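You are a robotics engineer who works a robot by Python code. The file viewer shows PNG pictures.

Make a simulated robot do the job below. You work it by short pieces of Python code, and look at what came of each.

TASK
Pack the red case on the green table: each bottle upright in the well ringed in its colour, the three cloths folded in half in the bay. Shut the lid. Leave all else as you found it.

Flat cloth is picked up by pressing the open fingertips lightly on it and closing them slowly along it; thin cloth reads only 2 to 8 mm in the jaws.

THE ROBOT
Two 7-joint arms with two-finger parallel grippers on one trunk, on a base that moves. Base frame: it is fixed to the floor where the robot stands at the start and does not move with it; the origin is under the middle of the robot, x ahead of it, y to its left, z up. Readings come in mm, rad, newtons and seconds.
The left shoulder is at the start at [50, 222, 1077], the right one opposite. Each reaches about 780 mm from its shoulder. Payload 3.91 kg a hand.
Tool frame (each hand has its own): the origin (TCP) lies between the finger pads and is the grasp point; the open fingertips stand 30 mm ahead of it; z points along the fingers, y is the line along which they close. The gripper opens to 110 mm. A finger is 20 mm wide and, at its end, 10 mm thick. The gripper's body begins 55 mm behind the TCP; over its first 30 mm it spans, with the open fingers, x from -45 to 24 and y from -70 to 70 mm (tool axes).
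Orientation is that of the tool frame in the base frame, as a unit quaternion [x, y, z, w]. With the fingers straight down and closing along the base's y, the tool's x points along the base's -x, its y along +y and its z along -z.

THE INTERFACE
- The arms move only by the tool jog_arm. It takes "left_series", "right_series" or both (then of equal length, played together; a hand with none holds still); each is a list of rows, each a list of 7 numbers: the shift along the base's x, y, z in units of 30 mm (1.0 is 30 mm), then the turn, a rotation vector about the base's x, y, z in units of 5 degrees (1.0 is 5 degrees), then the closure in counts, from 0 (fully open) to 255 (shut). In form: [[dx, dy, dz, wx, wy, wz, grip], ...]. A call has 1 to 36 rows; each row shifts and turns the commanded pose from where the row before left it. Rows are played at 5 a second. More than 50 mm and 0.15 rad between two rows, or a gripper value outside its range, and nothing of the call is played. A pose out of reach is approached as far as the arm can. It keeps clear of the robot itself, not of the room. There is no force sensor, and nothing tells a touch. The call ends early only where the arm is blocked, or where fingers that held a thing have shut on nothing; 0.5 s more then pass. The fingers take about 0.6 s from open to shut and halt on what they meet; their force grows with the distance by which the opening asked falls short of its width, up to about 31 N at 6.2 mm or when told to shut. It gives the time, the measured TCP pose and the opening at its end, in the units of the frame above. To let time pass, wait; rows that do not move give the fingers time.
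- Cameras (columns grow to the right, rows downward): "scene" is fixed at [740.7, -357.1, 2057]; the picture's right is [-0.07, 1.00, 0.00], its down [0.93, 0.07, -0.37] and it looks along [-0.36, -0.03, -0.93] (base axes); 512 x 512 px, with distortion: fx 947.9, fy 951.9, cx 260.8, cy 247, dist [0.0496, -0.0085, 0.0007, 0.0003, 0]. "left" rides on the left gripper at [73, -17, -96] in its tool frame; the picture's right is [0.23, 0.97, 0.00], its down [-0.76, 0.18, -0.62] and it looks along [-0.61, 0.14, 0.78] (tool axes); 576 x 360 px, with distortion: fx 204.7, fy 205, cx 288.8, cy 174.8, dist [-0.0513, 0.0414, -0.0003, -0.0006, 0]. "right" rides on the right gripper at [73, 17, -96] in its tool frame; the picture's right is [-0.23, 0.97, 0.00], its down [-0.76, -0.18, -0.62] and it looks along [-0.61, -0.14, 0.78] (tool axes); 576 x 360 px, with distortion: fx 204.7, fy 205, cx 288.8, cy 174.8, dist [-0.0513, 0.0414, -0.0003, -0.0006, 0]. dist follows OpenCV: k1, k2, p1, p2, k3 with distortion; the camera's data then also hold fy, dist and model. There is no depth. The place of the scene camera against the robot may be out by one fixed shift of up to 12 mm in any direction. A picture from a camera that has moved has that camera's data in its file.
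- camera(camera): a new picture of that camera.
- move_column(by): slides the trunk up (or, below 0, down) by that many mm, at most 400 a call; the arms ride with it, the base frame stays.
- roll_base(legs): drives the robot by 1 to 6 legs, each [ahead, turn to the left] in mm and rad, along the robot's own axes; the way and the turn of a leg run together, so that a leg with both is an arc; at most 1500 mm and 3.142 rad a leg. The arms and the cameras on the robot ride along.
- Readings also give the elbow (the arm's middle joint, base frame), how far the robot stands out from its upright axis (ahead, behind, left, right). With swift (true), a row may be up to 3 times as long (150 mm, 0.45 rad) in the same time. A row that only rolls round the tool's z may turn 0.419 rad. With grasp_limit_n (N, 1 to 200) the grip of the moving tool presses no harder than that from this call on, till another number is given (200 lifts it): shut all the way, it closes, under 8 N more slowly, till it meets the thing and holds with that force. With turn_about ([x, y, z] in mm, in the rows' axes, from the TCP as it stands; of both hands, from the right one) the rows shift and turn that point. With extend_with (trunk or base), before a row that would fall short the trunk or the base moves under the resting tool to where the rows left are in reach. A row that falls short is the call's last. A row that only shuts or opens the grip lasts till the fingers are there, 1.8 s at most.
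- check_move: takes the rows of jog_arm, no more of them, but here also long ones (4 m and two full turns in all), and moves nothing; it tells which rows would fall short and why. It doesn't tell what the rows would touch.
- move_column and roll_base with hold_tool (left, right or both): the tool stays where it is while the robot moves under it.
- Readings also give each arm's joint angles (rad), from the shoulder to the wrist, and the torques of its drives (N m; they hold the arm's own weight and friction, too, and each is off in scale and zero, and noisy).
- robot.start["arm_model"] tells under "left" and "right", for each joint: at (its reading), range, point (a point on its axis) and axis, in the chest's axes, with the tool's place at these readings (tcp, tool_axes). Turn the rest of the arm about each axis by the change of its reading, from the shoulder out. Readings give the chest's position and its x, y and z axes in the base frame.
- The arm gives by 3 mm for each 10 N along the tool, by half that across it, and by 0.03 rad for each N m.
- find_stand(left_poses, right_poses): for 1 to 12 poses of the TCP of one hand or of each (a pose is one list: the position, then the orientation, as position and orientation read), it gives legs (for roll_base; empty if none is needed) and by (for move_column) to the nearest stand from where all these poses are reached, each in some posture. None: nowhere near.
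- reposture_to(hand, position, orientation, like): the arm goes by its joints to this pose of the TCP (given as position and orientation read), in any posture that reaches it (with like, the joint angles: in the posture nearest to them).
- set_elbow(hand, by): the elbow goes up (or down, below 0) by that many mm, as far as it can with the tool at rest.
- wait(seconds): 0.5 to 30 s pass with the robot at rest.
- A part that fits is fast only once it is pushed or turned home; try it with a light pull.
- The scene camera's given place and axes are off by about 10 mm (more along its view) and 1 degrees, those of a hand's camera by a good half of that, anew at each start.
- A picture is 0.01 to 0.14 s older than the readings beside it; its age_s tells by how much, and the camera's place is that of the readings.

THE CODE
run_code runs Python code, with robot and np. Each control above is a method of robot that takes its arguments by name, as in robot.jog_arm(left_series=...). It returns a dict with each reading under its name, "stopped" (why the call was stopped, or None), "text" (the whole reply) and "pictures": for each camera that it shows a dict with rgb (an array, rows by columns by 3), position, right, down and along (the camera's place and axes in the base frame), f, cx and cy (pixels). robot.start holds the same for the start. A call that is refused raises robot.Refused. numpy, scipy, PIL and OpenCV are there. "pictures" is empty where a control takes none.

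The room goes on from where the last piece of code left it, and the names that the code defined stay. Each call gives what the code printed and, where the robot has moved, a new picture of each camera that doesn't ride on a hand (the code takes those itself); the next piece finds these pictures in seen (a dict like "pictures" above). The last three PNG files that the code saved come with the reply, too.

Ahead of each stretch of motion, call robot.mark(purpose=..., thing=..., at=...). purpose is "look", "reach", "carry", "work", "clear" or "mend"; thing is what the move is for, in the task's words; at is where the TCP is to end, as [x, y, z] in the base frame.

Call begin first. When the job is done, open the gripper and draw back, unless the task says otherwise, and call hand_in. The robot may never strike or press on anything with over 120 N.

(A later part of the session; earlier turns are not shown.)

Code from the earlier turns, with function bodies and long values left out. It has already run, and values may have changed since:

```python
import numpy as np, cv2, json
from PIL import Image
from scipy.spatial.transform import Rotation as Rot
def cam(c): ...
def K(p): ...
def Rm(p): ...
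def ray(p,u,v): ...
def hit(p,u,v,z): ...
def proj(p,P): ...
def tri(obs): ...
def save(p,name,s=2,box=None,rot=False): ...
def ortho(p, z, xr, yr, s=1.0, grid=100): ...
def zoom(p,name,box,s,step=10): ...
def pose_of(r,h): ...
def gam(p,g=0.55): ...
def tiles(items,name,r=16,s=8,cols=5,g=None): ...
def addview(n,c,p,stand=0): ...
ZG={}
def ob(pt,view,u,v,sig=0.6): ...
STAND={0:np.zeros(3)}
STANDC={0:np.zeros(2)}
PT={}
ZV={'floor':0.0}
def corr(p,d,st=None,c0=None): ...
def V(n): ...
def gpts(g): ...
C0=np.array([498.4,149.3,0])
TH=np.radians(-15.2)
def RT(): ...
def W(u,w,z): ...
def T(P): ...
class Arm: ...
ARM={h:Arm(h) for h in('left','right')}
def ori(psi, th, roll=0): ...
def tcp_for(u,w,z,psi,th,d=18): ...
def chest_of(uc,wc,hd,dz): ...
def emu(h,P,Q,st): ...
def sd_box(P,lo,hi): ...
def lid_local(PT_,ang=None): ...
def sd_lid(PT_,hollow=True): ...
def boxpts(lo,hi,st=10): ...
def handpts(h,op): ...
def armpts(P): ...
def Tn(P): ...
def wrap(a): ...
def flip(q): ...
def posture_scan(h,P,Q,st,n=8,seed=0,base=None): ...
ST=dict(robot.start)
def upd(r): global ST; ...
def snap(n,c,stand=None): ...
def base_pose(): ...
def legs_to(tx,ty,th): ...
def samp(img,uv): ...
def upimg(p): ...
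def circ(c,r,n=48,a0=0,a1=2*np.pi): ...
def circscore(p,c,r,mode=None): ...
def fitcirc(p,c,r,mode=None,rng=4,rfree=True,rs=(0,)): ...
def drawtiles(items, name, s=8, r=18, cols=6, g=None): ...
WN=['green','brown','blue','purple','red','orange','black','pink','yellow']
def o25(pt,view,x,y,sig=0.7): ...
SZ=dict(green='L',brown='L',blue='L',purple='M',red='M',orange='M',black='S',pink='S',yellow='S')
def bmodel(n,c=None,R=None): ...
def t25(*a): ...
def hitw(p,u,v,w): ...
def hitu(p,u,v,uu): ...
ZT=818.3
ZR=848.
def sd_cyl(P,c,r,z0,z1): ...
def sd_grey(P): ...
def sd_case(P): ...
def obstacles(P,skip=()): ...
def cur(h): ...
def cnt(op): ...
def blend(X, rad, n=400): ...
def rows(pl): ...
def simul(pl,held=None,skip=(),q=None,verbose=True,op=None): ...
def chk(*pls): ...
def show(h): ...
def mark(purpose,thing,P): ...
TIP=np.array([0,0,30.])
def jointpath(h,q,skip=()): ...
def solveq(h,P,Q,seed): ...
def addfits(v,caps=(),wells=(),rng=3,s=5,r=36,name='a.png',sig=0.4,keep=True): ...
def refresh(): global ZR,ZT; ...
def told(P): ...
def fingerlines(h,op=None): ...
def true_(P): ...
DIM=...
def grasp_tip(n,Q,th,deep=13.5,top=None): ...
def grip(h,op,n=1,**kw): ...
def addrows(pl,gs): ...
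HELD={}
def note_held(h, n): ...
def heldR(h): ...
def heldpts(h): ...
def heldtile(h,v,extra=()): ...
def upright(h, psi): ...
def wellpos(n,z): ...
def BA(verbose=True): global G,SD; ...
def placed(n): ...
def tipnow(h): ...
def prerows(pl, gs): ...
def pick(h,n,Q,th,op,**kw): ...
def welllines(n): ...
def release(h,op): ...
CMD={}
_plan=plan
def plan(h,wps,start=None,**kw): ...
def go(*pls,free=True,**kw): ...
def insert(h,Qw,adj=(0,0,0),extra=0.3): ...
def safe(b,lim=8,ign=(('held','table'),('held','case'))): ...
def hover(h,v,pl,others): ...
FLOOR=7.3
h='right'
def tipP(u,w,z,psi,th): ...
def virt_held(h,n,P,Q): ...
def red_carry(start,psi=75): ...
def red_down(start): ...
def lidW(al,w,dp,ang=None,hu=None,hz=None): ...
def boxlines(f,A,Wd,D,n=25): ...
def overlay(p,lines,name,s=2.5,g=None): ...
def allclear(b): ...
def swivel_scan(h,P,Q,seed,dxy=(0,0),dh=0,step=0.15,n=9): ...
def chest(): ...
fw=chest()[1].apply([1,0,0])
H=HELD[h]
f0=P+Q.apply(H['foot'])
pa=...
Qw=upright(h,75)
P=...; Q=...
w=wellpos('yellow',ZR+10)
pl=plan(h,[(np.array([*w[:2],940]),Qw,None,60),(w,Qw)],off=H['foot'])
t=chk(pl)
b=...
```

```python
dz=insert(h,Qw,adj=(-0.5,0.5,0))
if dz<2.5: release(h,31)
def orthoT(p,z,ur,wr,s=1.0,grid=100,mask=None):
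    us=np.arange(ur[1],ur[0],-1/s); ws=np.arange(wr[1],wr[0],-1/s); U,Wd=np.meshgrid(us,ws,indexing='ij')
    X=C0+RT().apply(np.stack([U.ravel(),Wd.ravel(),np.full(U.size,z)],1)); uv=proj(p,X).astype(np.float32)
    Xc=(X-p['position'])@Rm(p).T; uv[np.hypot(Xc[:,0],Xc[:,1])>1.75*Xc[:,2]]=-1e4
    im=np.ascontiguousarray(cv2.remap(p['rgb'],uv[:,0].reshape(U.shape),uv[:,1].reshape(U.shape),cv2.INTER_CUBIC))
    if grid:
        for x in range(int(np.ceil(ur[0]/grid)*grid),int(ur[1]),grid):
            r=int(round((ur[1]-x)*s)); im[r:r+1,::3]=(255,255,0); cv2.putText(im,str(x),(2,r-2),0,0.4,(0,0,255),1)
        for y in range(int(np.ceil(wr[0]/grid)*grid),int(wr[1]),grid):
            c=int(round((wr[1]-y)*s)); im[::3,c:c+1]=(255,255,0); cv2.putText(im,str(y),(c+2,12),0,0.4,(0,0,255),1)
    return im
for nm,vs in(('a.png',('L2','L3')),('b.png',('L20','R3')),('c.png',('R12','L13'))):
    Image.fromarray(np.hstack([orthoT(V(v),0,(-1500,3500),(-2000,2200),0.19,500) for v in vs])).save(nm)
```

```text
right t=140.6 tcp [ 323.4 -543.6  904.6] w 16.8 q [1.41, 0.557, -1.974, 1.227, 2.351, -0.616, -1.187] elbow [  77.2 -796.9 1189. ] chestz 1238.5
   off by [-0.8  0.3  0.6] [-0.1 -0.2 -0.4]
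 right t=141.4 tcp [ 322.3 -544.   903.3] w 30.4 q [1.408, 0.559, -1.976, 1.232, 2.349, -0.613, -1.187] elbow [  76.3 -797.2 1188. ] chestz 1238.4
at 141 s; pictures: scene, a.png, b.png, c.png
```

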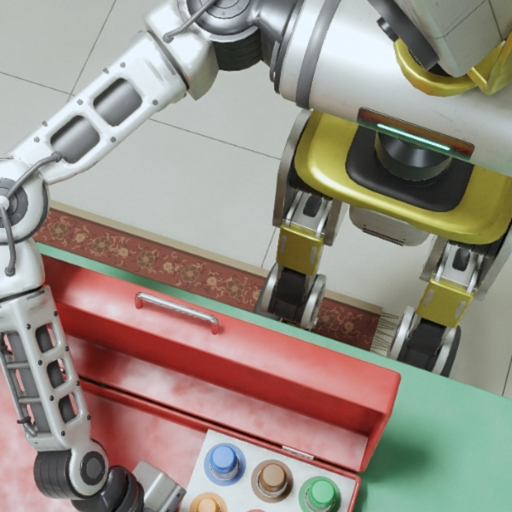

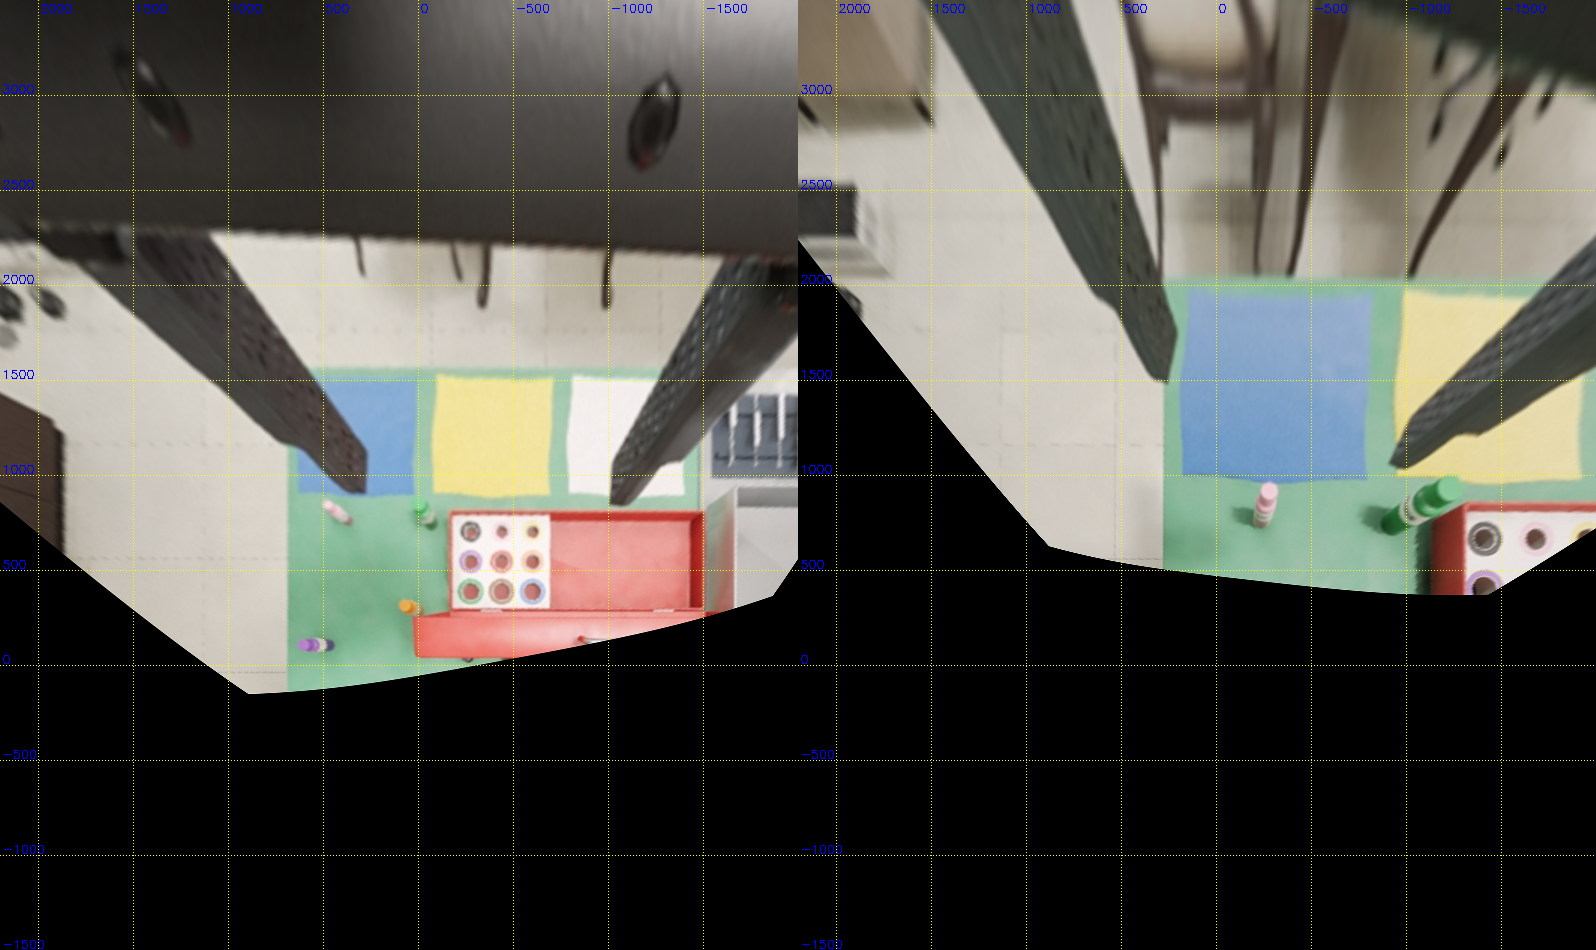

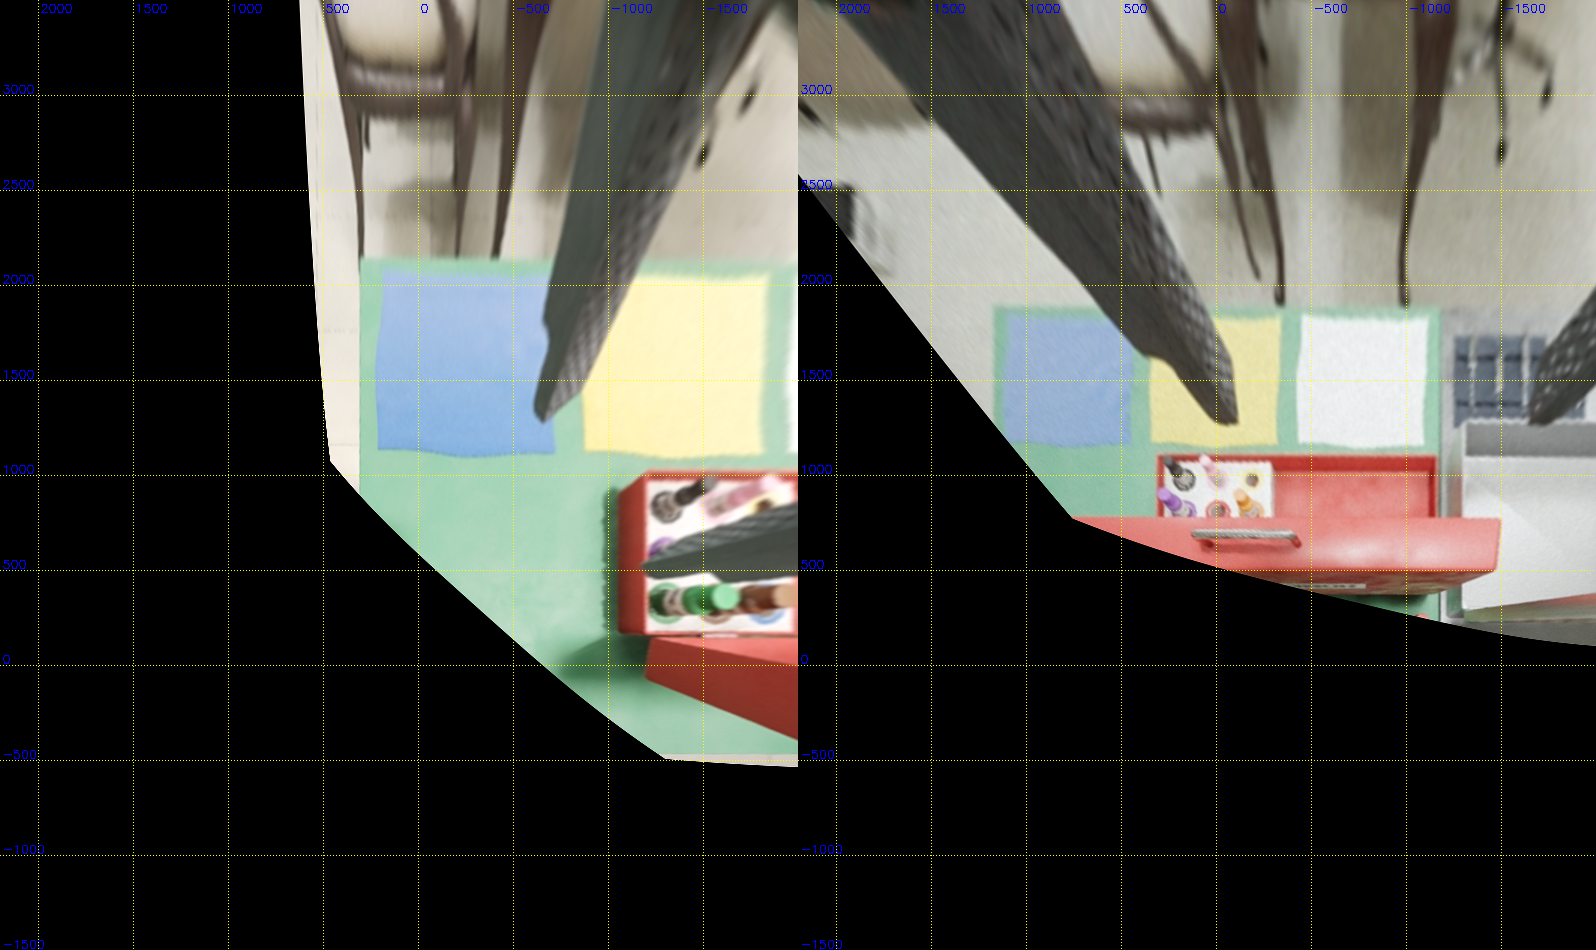

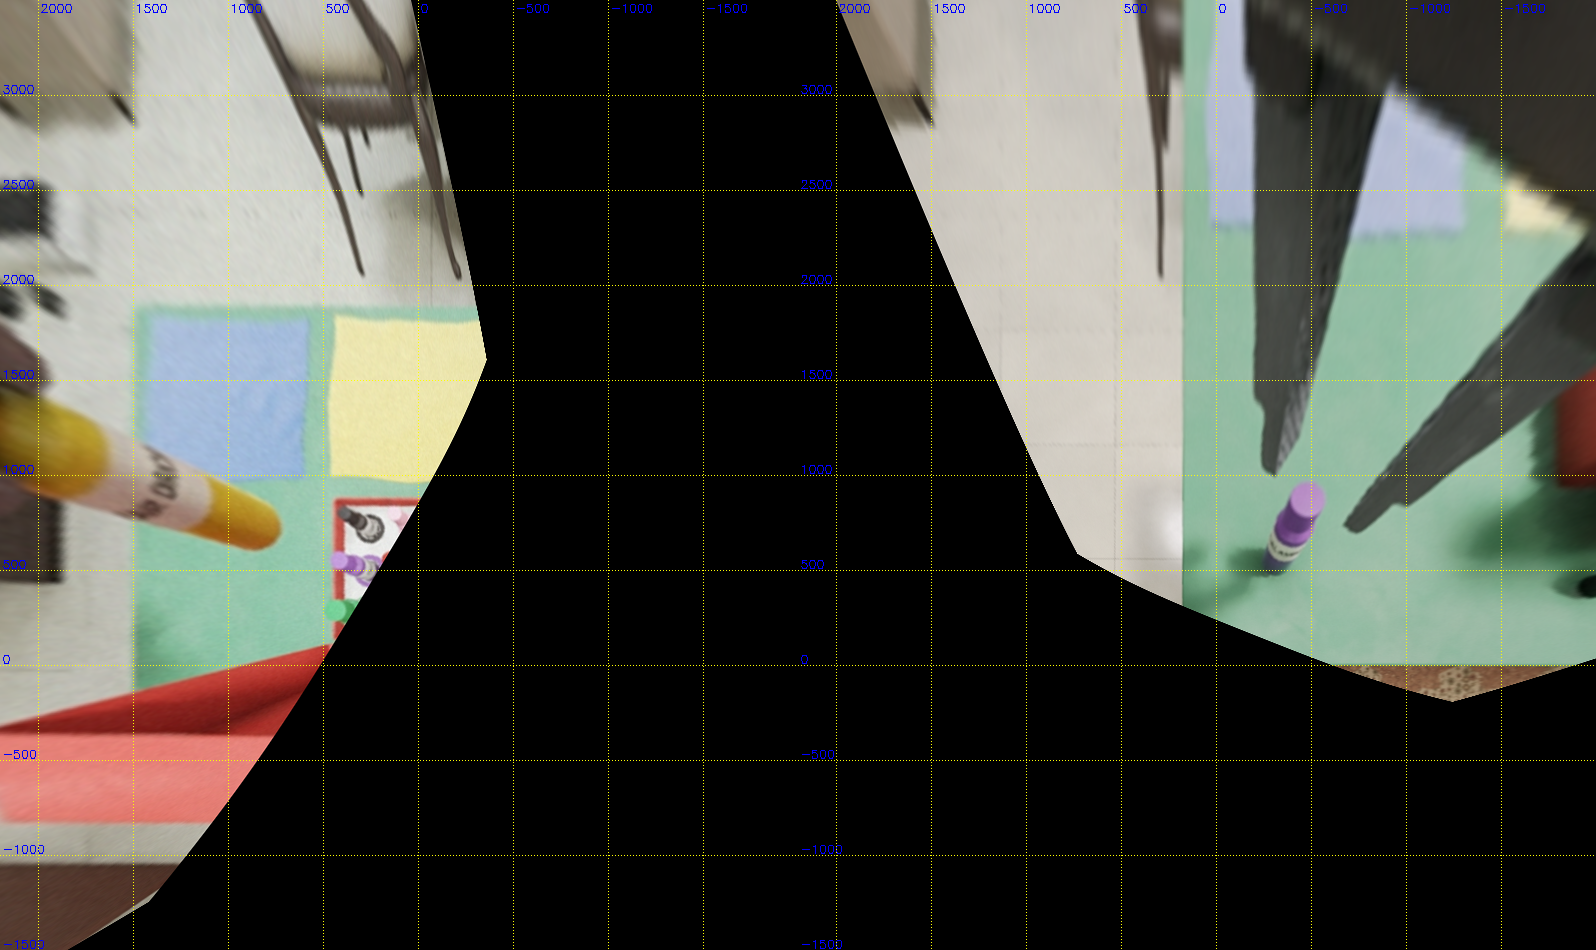

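```python
SA=cam('scene'); addview('SA','scene',SA); chA=chest()
def pad(pls):
    n=max(len(p['P']) for p in pls)
    for p in pls: addrows(p,[p['g'][-1]]*(n-len(p['P'])))
    return pls
CMD['right']=cur('right')
t0=tipnow('right'); P,Q=cur('right')
pr=plan('right',[(t0-Q.apply([0,0,12])+[0,0,45],Q,31,30),(W(240,-560,1140),ori(50,15),50)],off=TIP,vmax=46); pr['g'][:3]=31
pl=plan('left',[(W(240,-280,1140),ori(-55,15),50)],off=TIP,nrows=len(pr['P'])-1)
b=simul(pr); simul(pl); t=chk(pl,pr)
if safe(b,9,(('fing','yellow'),)) and 'every row' in t:
    mark('clear','yellow bottle',pr['P'][-1]); r=go(pl,pr); print(ST['stands out'])
    save(snap('L21','left'),'a.png',2.5); save(snap('R14','right'),'b.png',2.5)
```

```text
right rows 10 ikerr 0.0 margin (0.36, 3, 6) q [2.31, 0.63, -2.16, 1.8, 2.12, -1.11, 0.02] elbow [  10.7 -813.4 1399.3]
   ['fing-yellow:4@0', 'fing-case:11@0', 'fing-orange:14@0']
 left rows 10 ikerr 0.0 margin (0.45, 3, 0) q [2.1, 0.85, -1.86, 1.87, 1.92, -1.33, 0.06] elbow [  41.5    2.7 1340.4]
   []
  check: every row is in reach
 left t=143.7 tcp [ 235.4 -273.3 1169.6] w 51.2 q [2.178, 0.833, -1.955, 1.876, 1.958, -1.274, 0.044] elbow [  37.1   -0.6 1355. ] chestz 1239.5
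   off by [-0.1  0.3  0.6] [ 0.  -0.2 -0.1]
 right t=143.7 tcp [ 235.2 -565.9 1169.5] w 49.6 q [2.328, 0.62, -2.182, 1.798, 2.135, -1.089, 0.003] elbow [   9.6 -811.2 1404. ] chestz 1239.5
   off by [0.2 0.  0.5] [ 0.  -0.2  0.2]
[500.0, 290.0, 500.0, 450.0]
at 144 s; pictures: scene, a.png, b.png
```

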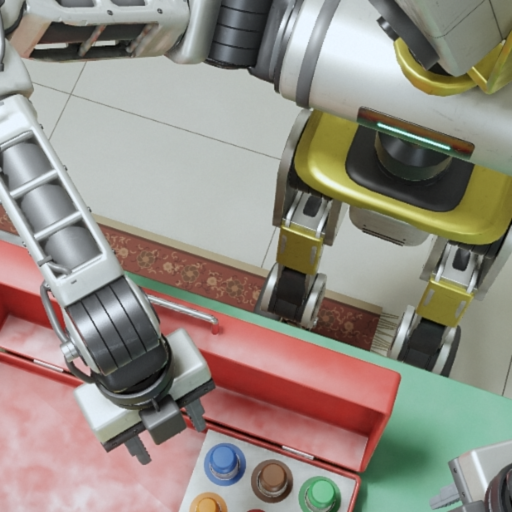

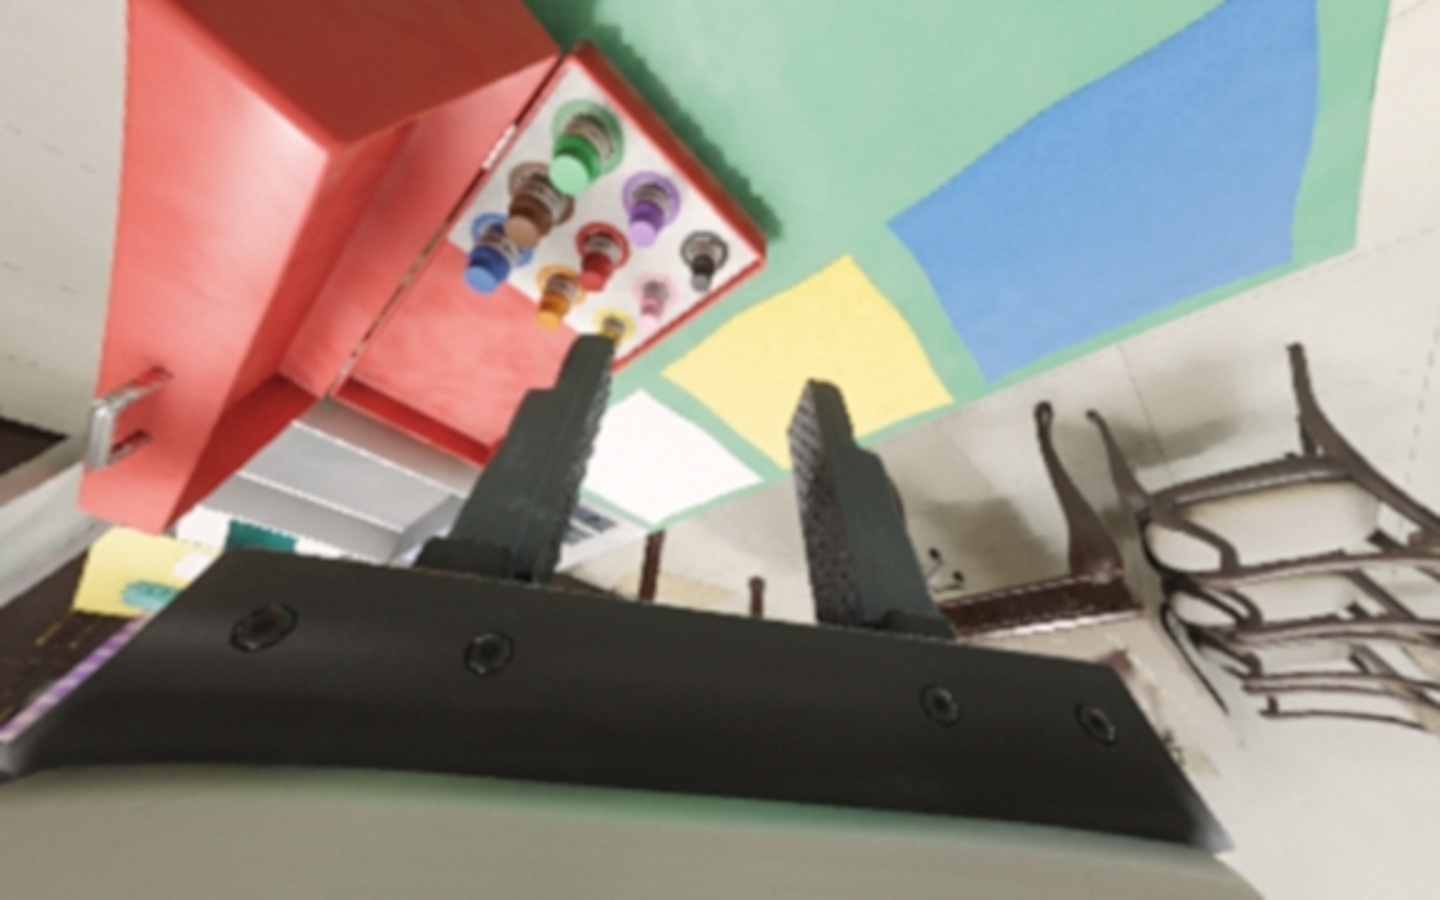

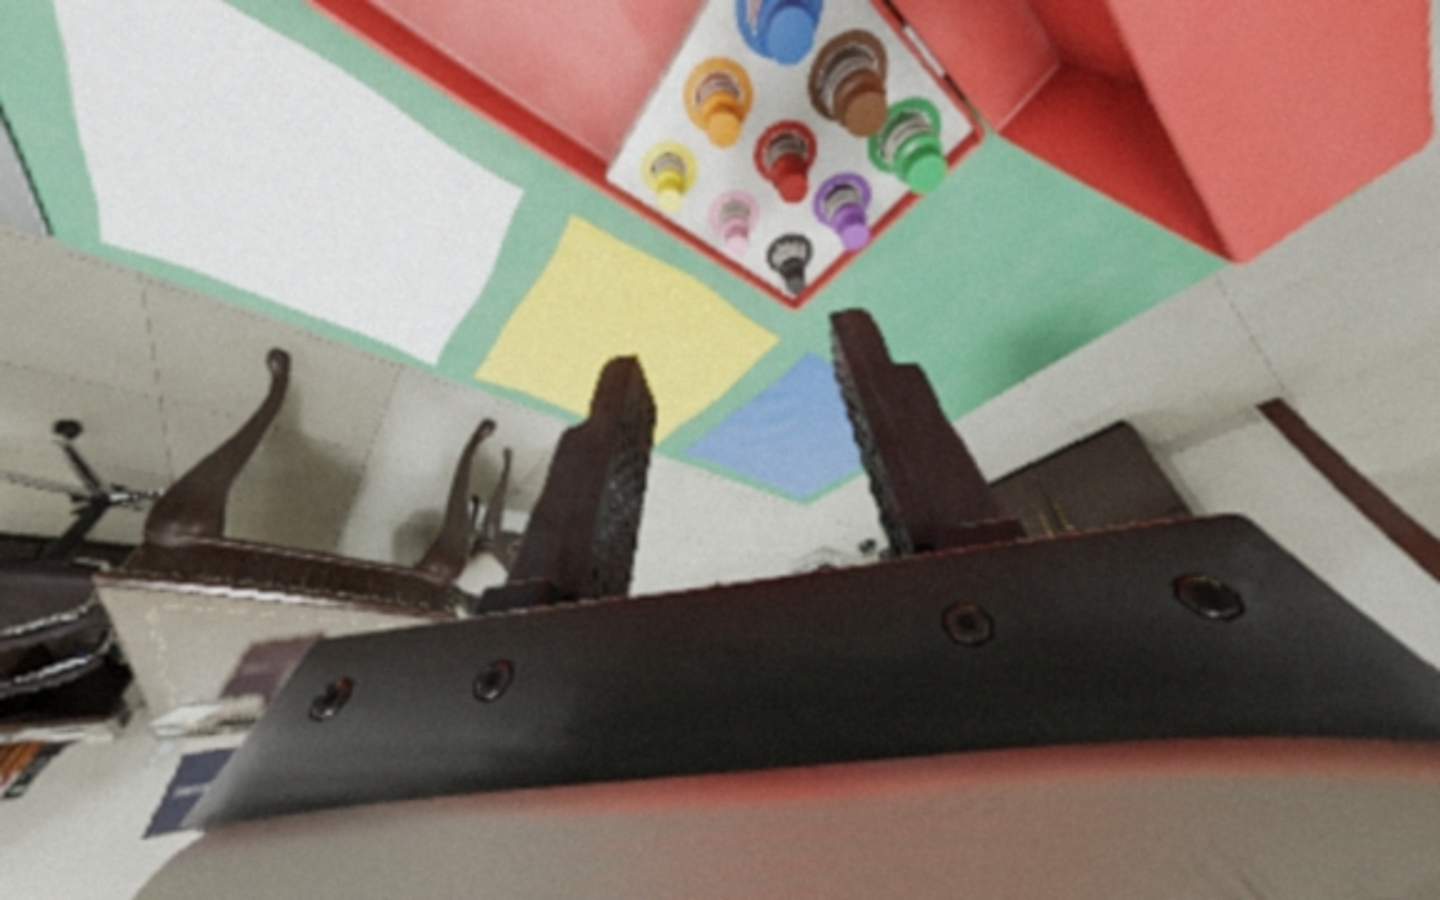

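```python
items=[]
for n in WN:
    c=PT['W'+n].copy(); c[2]=ZT+FLOOR+ZV['top'+SZ[n]]-ZT; o=[]
    for v in('L21','R14'):
        if n=='yellow' and v=='L21': continue
        cc,rr,sc=fitcirc(V(v),c,DIM[SZ[n]]['rc'],None,3,rfree=False); o.append((V(v),*proj(V(v),cc)[0])); items.append((V(v),cc,[circ(cc,rr,16)],n))
    print(n,RT().inv().apply((tri(o)[0] if len(o)>1 else cc)-c))
drawtiles(items,'a.png',s=6,r=20,cols=6)
for n,d in dict(yc1=dict(L21=(661,373),R14=(573,213)),yc2=dict(L21=(848,253),R14=(781,341)),yc3=dict(L21=(955,403),L2=(754,515),L3=(582,488)),yc4=dict(R14=(474,378),L2=(597,488),R3=(878,402)),
   wc1=dict(L21=(641,389),R14=(525,190)),wc3=dict(L21=(763,482),R14=(437,366),L2=(570,489)),wc4=dict(R14=(101,241),L21=(651,526),R3=(703,432)),bc1=dict(L21=(887,222),R14=(809,351)),bc3=dict(L21=(1292,262),R14=(803,499),L3=(858,484)),bc4=dict(L21=(987,383),R14=(683,457),L3=(620,484))).items():
    ZG[n]='cloth'
    for v,q_ in d.items(): o25(n,v,*q_,0.8)
o25('tcFL','L21',1357,246);o25('tcFR','R14',53,236);o25('tcFR','R3',693,439);ZG['tcFR']='table'
BA(); refresh()
for n in sorted(PT):
    if n[:2] in('yc','wc','bc','tc'): print(n,T(PT[n]))
print('handle ends',t25(('L21',100,408),('R3',1090,76),('S0',215.5*2.5,320*2.5),('R2',1146,182)),t25(('L21',95,462),('R3',868,134),('S0',139*2.5,295*2.5),('R2',980,225)))
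print('post feet',t25(('L21',163,376),('R3',1066,62),('S0',214.7*2.5,331*2.5)),t25(('L21',143,440),('R3',859,120),('S0',138.5*2.5,305.5*2.5)))
```

```text
green [-0.2  0.1  0. ]
brown [ 0.9  0.9 -0.2]
blue [ 0.2 -0.6 -1. ]
purple [0.6 0.3 0.2]
red [ 1.1  0.3 -1.2]
orange [ 0.9  1.1 -1.7]
black [ 1.  -0.5 -2.5]
pink [ 3.7 -1.1 -0.9]
yellow [ 1.2 -0.1  0. ]
cost 119.0 n 508 left [0.4, -0.06, -0.01] [ 4.8 -4.7  1.8] right [-1.0, 0.2, 0.0] [-4.6 -2.3  4.9]
Z {'floor': 0.0, 'table': 819.4, 'rack': 848.6, 'cloth': 820.1, 'topS': 884.5, 'topL': 895.9, 'topM': 890.1} st {0: [0.0, 0.0, 0.0], 1: [-0.0, 1.0, -0.5], 2: [0.0, -0.0, -0.0], 3: [-0.2, 0.7, -1.1]}
  resid brown R2 [-0.8  2.3]
bc1 [ 422.1 -272.9  820.1]
bc2 [426.8 -25.4 820.1]
bc3 [679.7 -31.4 820.1]
bc4 [ 673.  -280.1  820.1]
tcFL [695.2   1.8 819.3]
tcFR [ 687.9 -887.2  819.4]
tcL [ -1.6  -1.9 819.4]
tcR [  -2.  -884.6  819.4]
wc1 [ 425.6 -604.6  820. ]
wc2 [ 420.9 -854.   820.1]
wc3 [ 677.8 -612.1  820.1]
wc4 [ 672.  -863.3  820.1]
yc1 [ 422.2 -564.   820.1]
yc2 [ 426.6 -314.1  819.9]
yc3 [ 679.6 -322.7  820.1]
yc4 [ 674.7 -571.5  820.1]
handle ends (array([  98.8, -567. , 1086.7]), array([0.9, 0.8, 1. , 0.3])) (array([  98.9, -656.5, 1082.7]), array([0.5, 1. , 1.3, 1.1]))
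post feet (array([ 104.2, -565.4, 1061.3]), array([1.3, 1.5, 0.7])) (array([ 104.4, -656.2, 1061.8]), array([1.1, 0.8, 0.4]))
at 144 s; pictures: a.png
```

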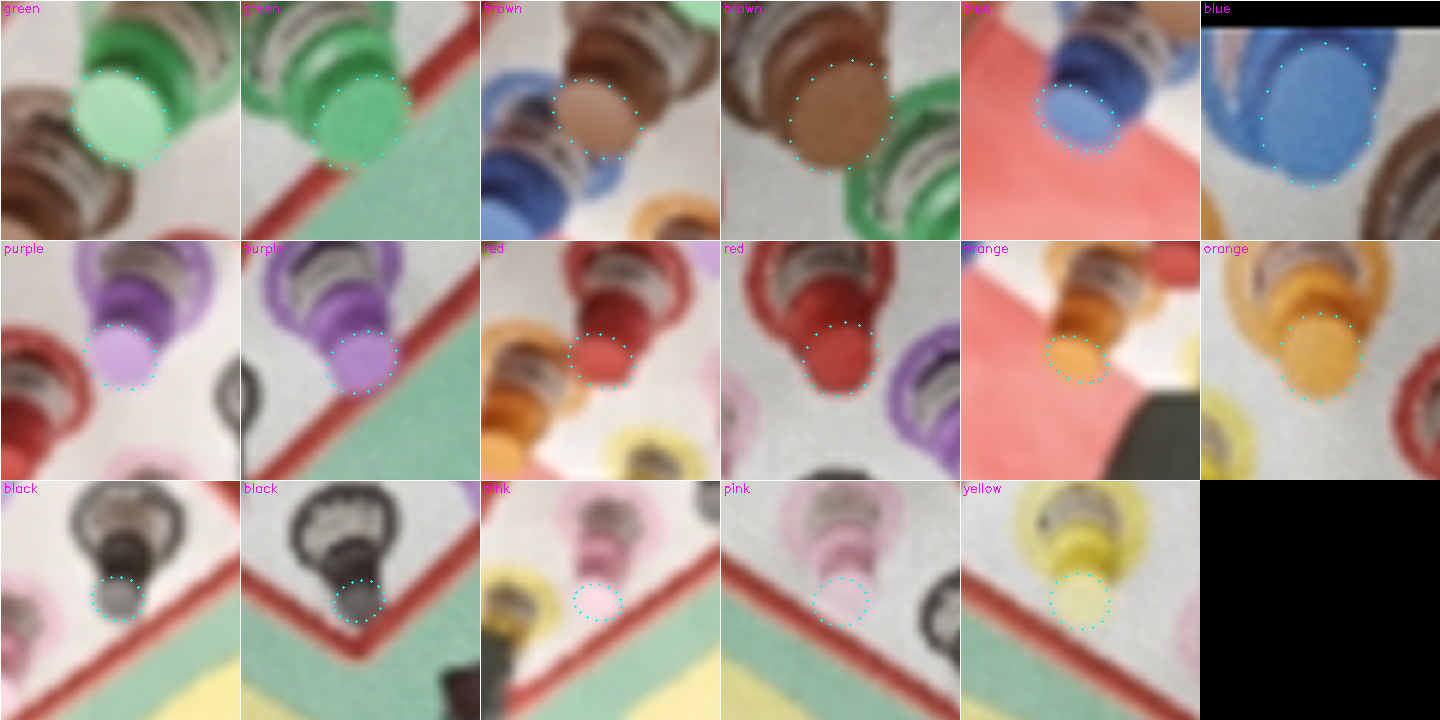

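```python
SA=cam('scene'); addview('SA','scene',SA); chA=chest()
mark('reach','cloths',W(549,-150,1170))
r=upd(robot.roll_base(legs=[[-230,0]])); print(T(ST['chest position']))
SB=cam('scene'); addview('SB','scene',SB); chB=chest()
hd=base_pose()[2]
r=upd(robot.roll_base(legs=[[0,float(wrap(TH+np.pi/2-hd))]])); print(T(ST['chest position']),np.degrees(base_pose()[2]-TH),ST['stands out'])
CUR=1
Image.fromarray(np.hstack([zoom(SA,None,(200,0,512,400),2.4),zoom(SB,None,(200,0,512,400),2.4)])).save('a.png')
snap('L22','left'); snap('R15','right')
Image.fromarray(np.hstack([orthoT(V(v),0,(-1500,2000),(-1000,2500),0.22,500) for v in('L22','R15')])).save('b.png')
Image.fromarray(np.vstack([np.array(Image.fromarray(V(v)['rgb']).resize((1008,630),Image.BICUBIC).rotate(180)) for v in('L22','R15')])).save('c.png')
```

```text
[-441.7 -407.7 1239.5]
[-441.5 -407.7 1239.5] 88.48130199723228 [500.0, 290.0, 500.0, 450.0]
at 150 s; pictures: scene, a.png, b.png, c.png
```

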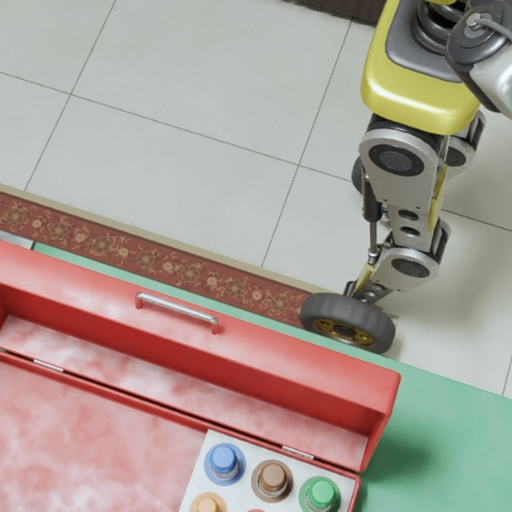

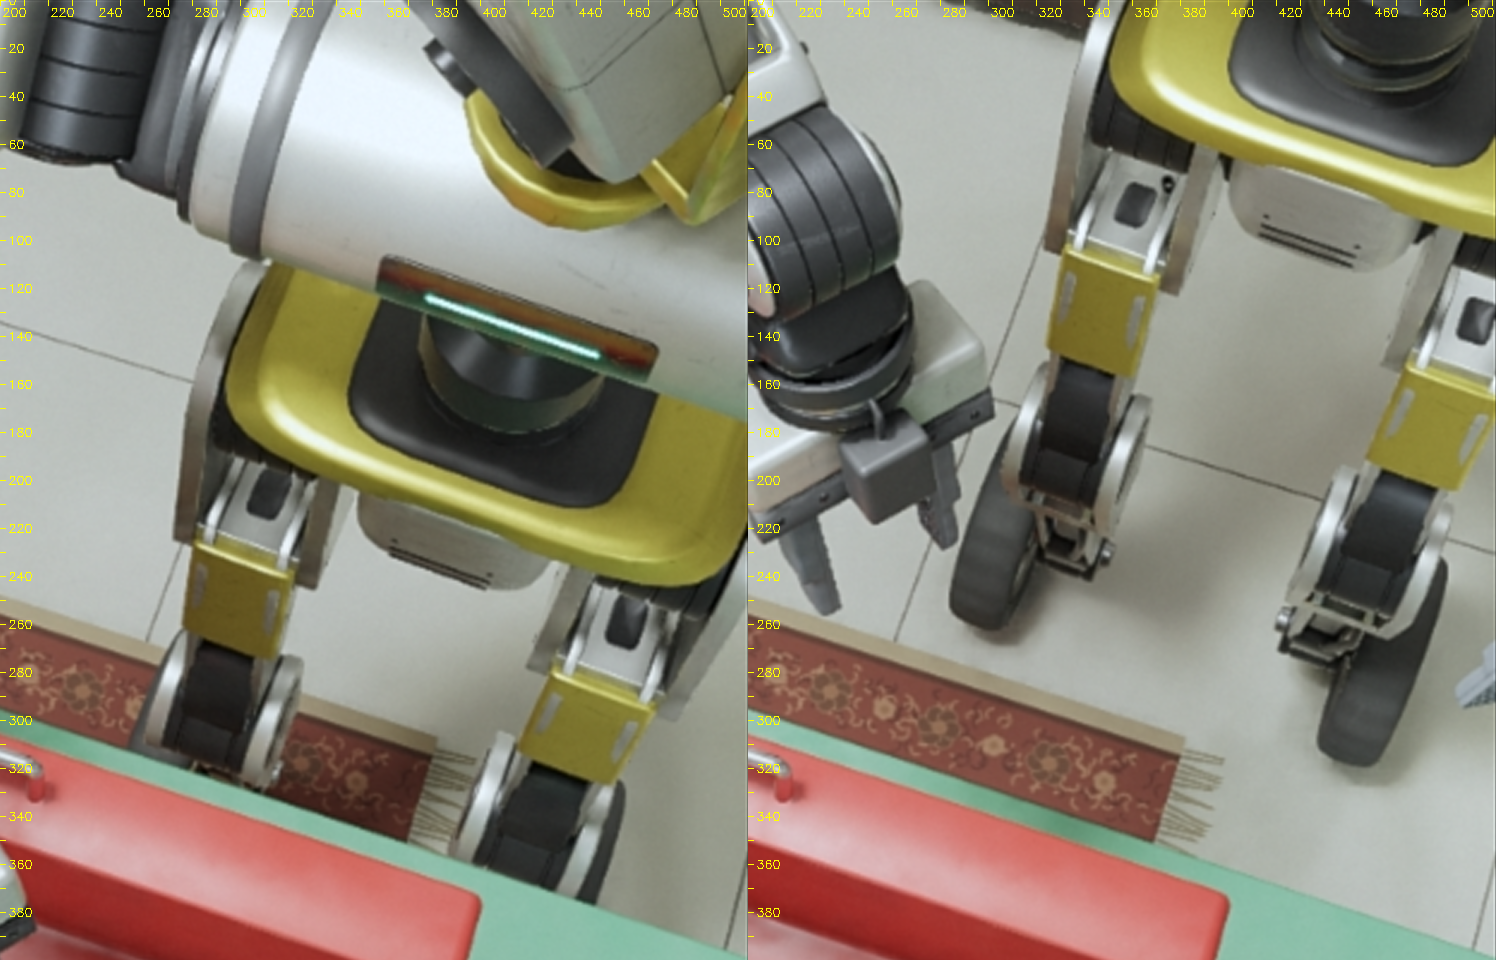

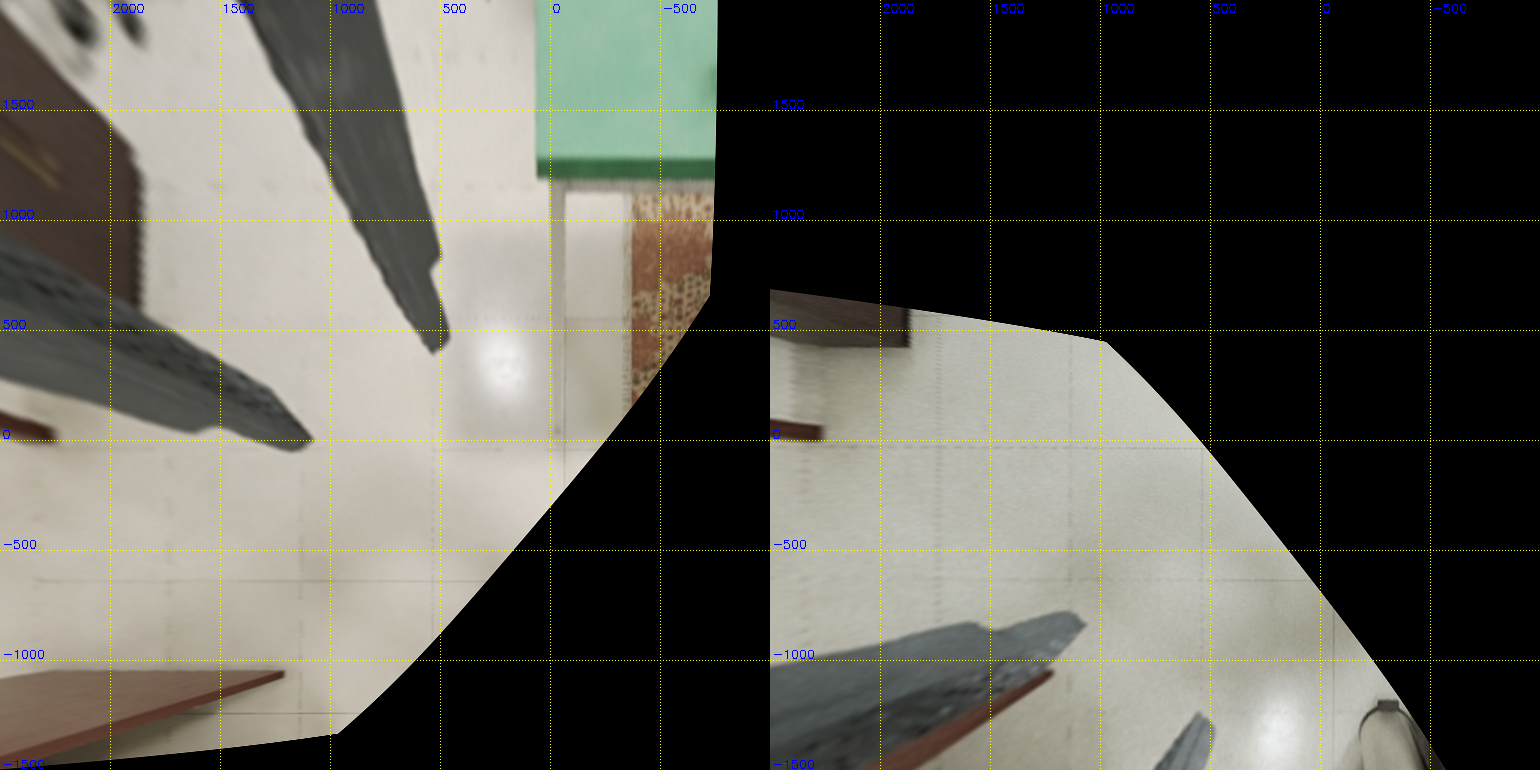

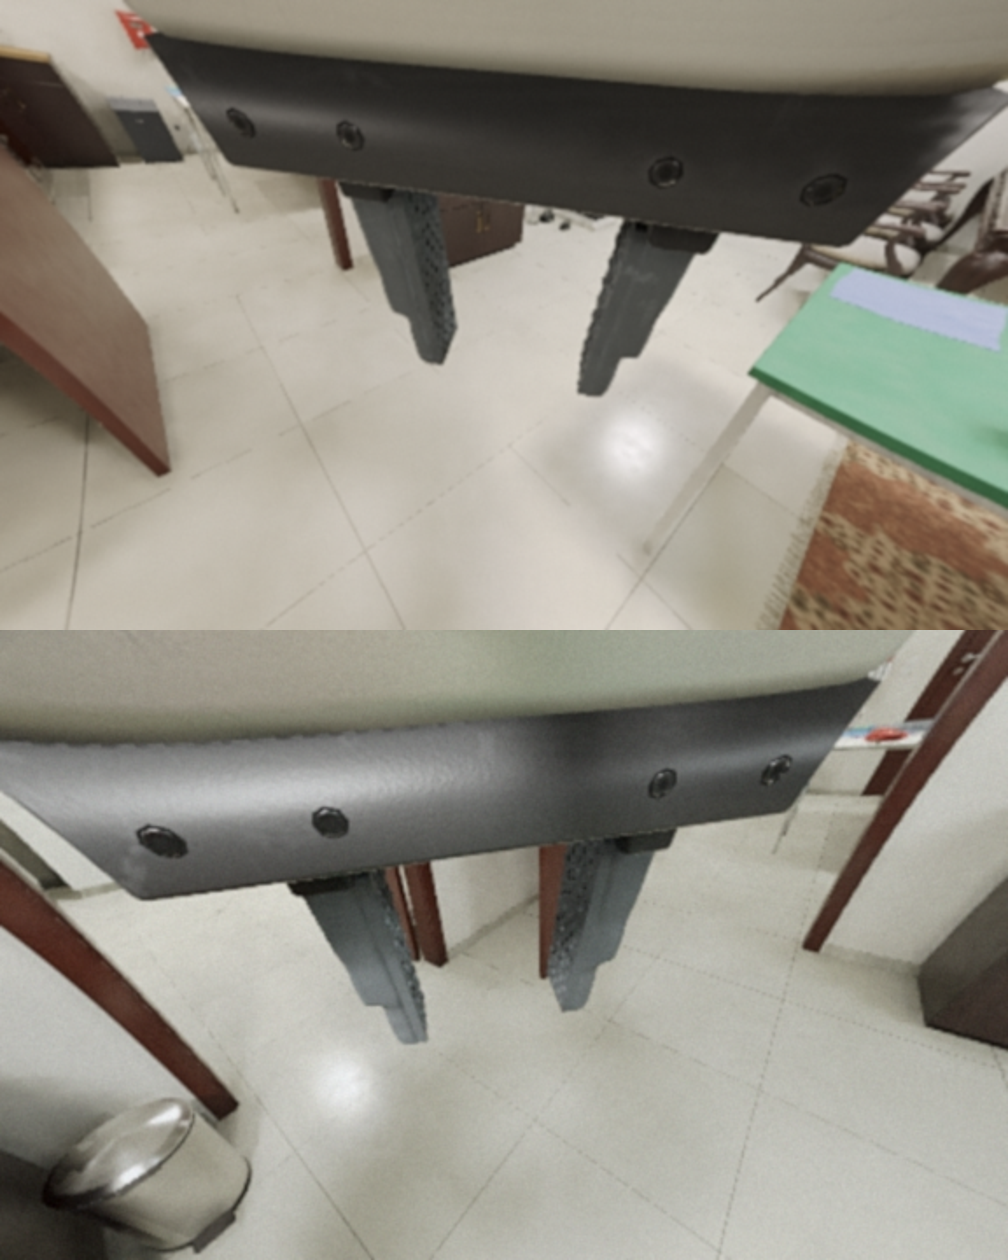

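```python
def inrobot(p,ch):
    c,Z=ch; c=np.array([c[0],c[1],0]); Zi=Z.inv()
    return dict(p,position=Zi.apply(p['position']-c),right=Zi.apply(p['right']),down=Zi.apply(p['down']),along=Zi.apply(p['along']))
A_,B_=inrobot(V('SA'),chA),inrobot(V('SB'),chB)
for n,a,b in [('thigh cover top R-outer',(193,538),(1063,247)),('thigh cover top R-inner',(296,568),(1160,276)),('cover bottom outer',(183,628),(1047,343)),('cover bottom inner',(276,660),(1135,378)),
  ('battery slot',(390,552),(1260,233)),('battery slot2',(488,587),(1355,268)),('hip plate',(176,540),(1047,250)),('knee',(195,745),(1055,488)),('pelvis dark corner',(352,405),(1232,85)),('pelvis front',(400,500),(1275,166)),('thigh knob',(270,495),(1135,205))]:
    P_,e=tri([(A_,200+a[0]/2.4,a[1]/2.4),(B_,200+(b[0]-748.8)/2.4,b[1]/2.4)]); print(n,P_,np.round(e,1))
print('apron',hitu(V('L22'),576-905/1.75,360-457/1.75,10),hitu(V('L22'),576-905/1.75,360-463/1.75,10),hitu(V('L22'),576-905/1.75,360-452/1.75,0),hitu(V('L22'),576-905/1.75,360-443/1.75,0))
print('leg foot',T(hit(V('L22'),576-648/1.75,360-553/1.75,0)))
zoom(V('L22'),'a.png',(0,30,220,220),6)
```

```text
thigh cover top R-outer [  39.7 -155.7  718.4] [0.3 0.3]
thigh cover top R-inner [ 31.  -87.8 709.3] [0.5 0.5]
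cover bottom outer [  71.7 -149.2  641.1] [1. 1.]
cover bottom inner [ 59.8 -85.  612.8] [0.6 0.6]
battery slot [ 53.7 -29.8 837.4] [0.5 0.5]
battery slot2 [ 48.6  31.4 826.5] [0.4 0.4]
hip plate [  43.  -165.9  713.5] [0.1 0.1]
knee [  81.7 -127.8  435.9] [2.7 2.7]
pelvis dark corner [  6.9 -75.5 907.3] [0.6 0.6]
pelvis front [ 55.9 -32.  915.1] [0.8 0.8]
thigh knob [  -1.1 -119.3  731.8] [0.9 0.9]
apron [  10.  -209.   786.3] [  10.  -213.9  776.8] [   0.  -202.2  800.6] [   0.  -195.   814.3]
leg foot [ 36.8 -37.1   0. ]
at 150 s; pictures: a.png
```

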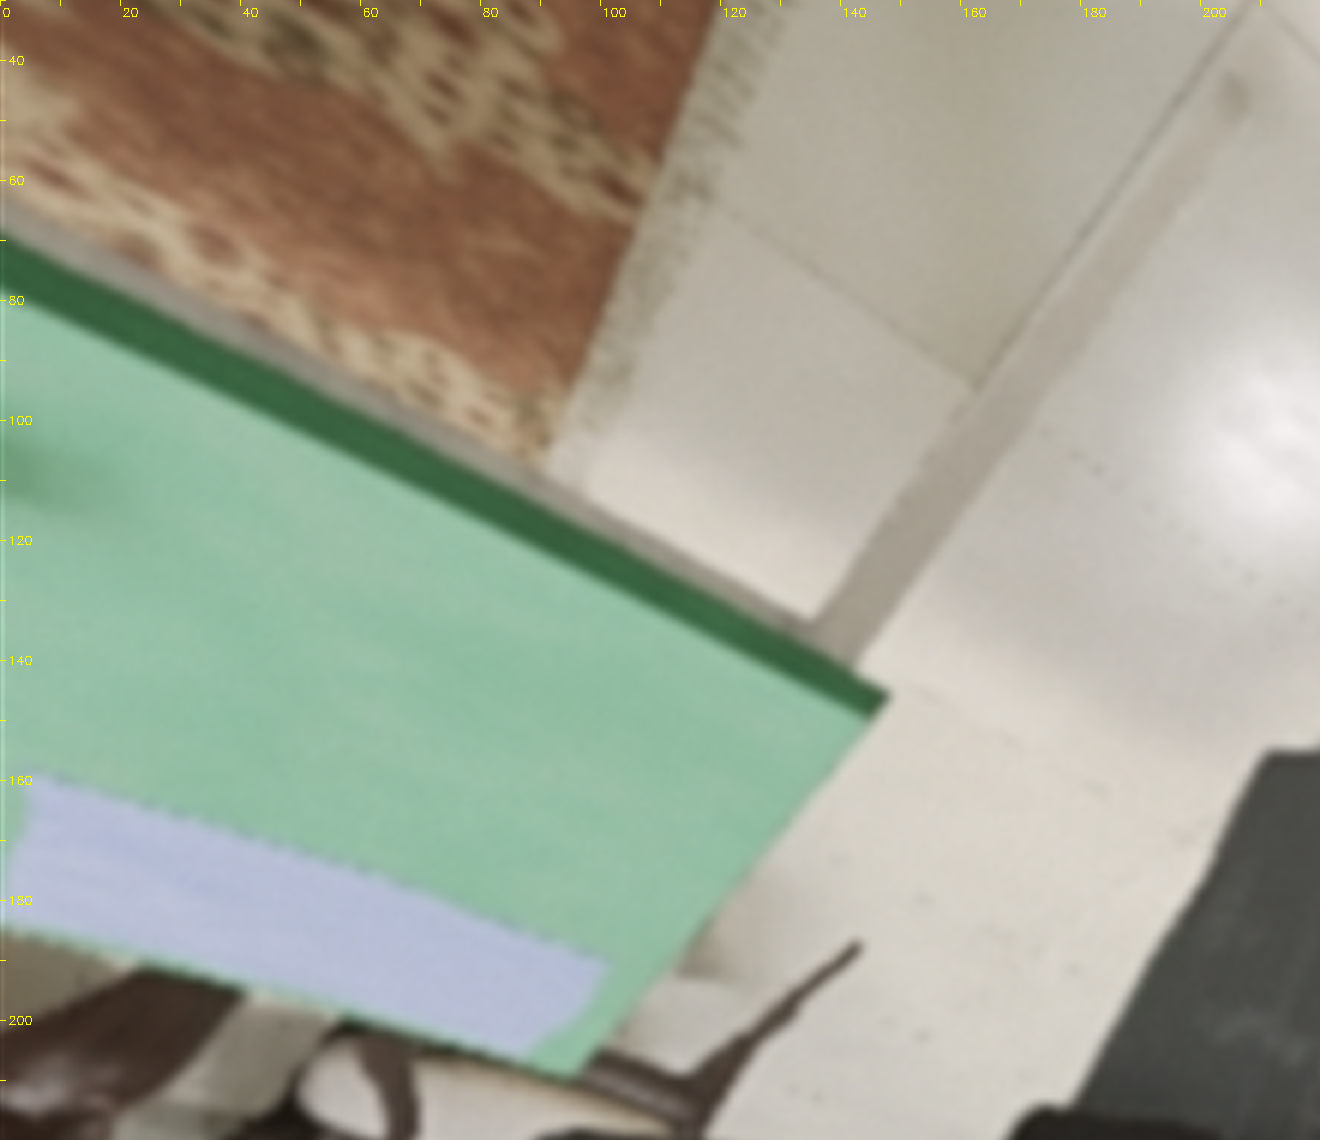

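```python
def cori(h,lean=0,yaw=0,th=0):
    # fingers close along u; camera on the outer side; lean>0: fingers point towards -u
    return RT()*Rot.from_rotvec([0,0,np.radians(yaw)])*Rot.from_rotvec([0,np.radians(lean),0])*RT().inv()*ori(90 if h=='left' else -90,th)
print(RT().inv().apply(cori('left',30).apply([0,0,1])),RT().inv().apply(cori('left').apply([1,0,0])))
def reach(h,tip,Q,st,seed=(1.5,0.5,-1.7,1.4,1.5,-1.1,-0.4)):
    c,Z=chest_of(*st); a=ARM[h]; P=tip-Q.apply(TIP); q,e=a.ik(Z.inv().apply(P-c),(Z.inv()*Q).as_matrix(),seed,60,null=0.03)
    m=np.minimum(q-a.rg[:,0],a.rg[:,1]-q); return (f'{m.min():.2f}j{m.argmin()+1}/{q[3]:.1f}' if e<2 else f'X{e:.0f}')
PO={'blue':(550,-257,-48,820,0),'yellow':(551,-548,-338,820,0),'white':(549,-838,-628,820,0),'touch':(200,-814,-604,940,40),'end':(308,-814,-604,833,25)}
for uc,wc,hb,hw,dz in[(860,-570,145,188,164),(860,-570,150,188,164),(865,-550,150,190,164),(860,-570,145,188,120),(865,-550,150,190,120),(850,-560,152,190,164)]:
    s=''
    for n,(u,wl,wr,z,ln) in PO.items():
        st=(uc,wc,hb if n=='blue' else hw,dz); s+=f' {n}: '+reach('left',W(u,wl,z),cori('left',ln),st)+' '+reach('right',W(u,wr,z),cori('right',ln),st)
    for hh in('left','right'): s+=' handle '+reach(hh,W(91,-612,1081),cori(hh,62),(uc,wc,hw,dz))
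    print(uc,wc,hb,hw,dz,s)
```

```text
[-0.5  0.  -0.9] [-0. -1.  0.]
860 -570 145 188 164  blue: 0.29j2/1.0 0.80j3/0.9 yellow: 0.40j2/1.6 0.33j4/2.2 white: 0.54j4/2.0 0.57j2/1.7 touch: 0.77j3/1.1 0.55j2/1.1 end: 0.69j3/1.3 0.58j2/1.3 handle X14 handle 0.42j2/0.8
860 -570 150 188 164  blue: 0.16j2/0.9 0.79j3/1.1 yellow: 0.40j2/1.6 0.33j4/2.2 white: 0.54j4/2.0 0.57j2/1.7 touch: 0.77j3/1.1 0.55j2/1.1 end: 0.69j3/1.3 0.58j2/1.3 handle X14 handle 0.42j2/0.8
865 -550 150 190 164  blue: 0.25j2/1.0 0.77j3/1.1 yellow: 0.43j2/1.6 0.32j4/2.2 white: 0.60j3/1.9 0.55j2/1.7 touch: 0.79j2/1.0 0.53j2/1.1 end: 0.71j3/1.2 0.56j2/1.2 handle X81 handle 0.39j2/0.7
860 -570 145 188 120  blue: 0.33j2/1.2 0.78j6/1.0 yellow: 0.42j2/1.7 0.22j4/2.3 white: 0.45j4/2.1 0.59j2/1.8 touch: 0.80j3/1.2 0.58j2/1.2 end: 0.72j3/1.4 0.62j2/1.4 handle 0.06j2/0.2 handle 0.44j2/0.8
865 -550 150 190 120  blue: 0.28j2/1.2 0.79j3/1.2 yellow: 0.45j2/1.7 0.21j4/2.3 white: 0.51j4/2.0 0.57j2/1.8 touch: 0.82j3/1.1 0.56j2/1.1 end: 0.74j3/1.3 0.60j2/1.3 handle X80 handle 0.41j2/0.7
850 -560 152 190 164  blue: 0.15j2/1.0 0.76j3/1.2 yellow: 0.40j2/1.7 0.27j4/2.2 white: 0.54j4/2.0 0.57j2/1.8 touch: 0.77j3/1.1 0.59j2/1.2 end: 0.69j3/1.3 0.61j2/1.3 handle 0.09j2/0.3 handle 0.49j2/0.9
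at 150 s; pictures: none, as the robot has not moved
```

```python
def tpose():
    c,Z=chest(); f=RT().inv().apply(Z.apply([1,0,0])); return np.array([*T(c)[:2],np.degrees(np.arctan2(f[1],f[0]))])
def integ(p,legs):
    u,w,a=p[0],p[1],np.radians(p[2]); out=[]
    for L,t in legs:
        if abs(t)<1e-6: u+=L*np.cos(a); w+=L*np.sin(a)
        else: R=L/t; u+=R*(np.sin(a+t)-np.sin(a)); w-=R*(np.cos(a+t)-np.cos(a)); a+=t
        out.append((round(u),round(w),round(np.degrees(a),1)))
    return out
p0=tpose(); a0=np.radians(p0[2])
legs=[[400,0],[470*a0,-a0],[690,0],[470*np.pi/2,-np.pi/2]]; print(p0,integ(p0,legs))
r=upd(robot.roll_base(legs=[[float(a),float(b)] for a,b in legs])); print(tpose(),ST['t'])
snap('L23','left'); snap('R16','right')
Image.fromarray(np.hstack([orthoT(V(v),0,(0,2500),(-2500,500),0.25,500) for v in('L23','R16')])).save('b.png')
Image.fromarray(np.vstack([np.array(Image.fromarray(V(v)['rgb']).resize((1008,630),Image.BICUBIC).rotate(180)) for v in('L23','R16')])).save('c.png')
```

```text
[-441.5 -407.7   88.5] [(-431, -8, np.float64(88.5)), (39, 450, np.float64(0.0)), (729, 450, np.float64(0.0)), (1199, -20, np.float64(-90.0))]
[1215.    20.5  -88.7] 163.9
at 164 s; pictures: scene, b.png, c.png
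```

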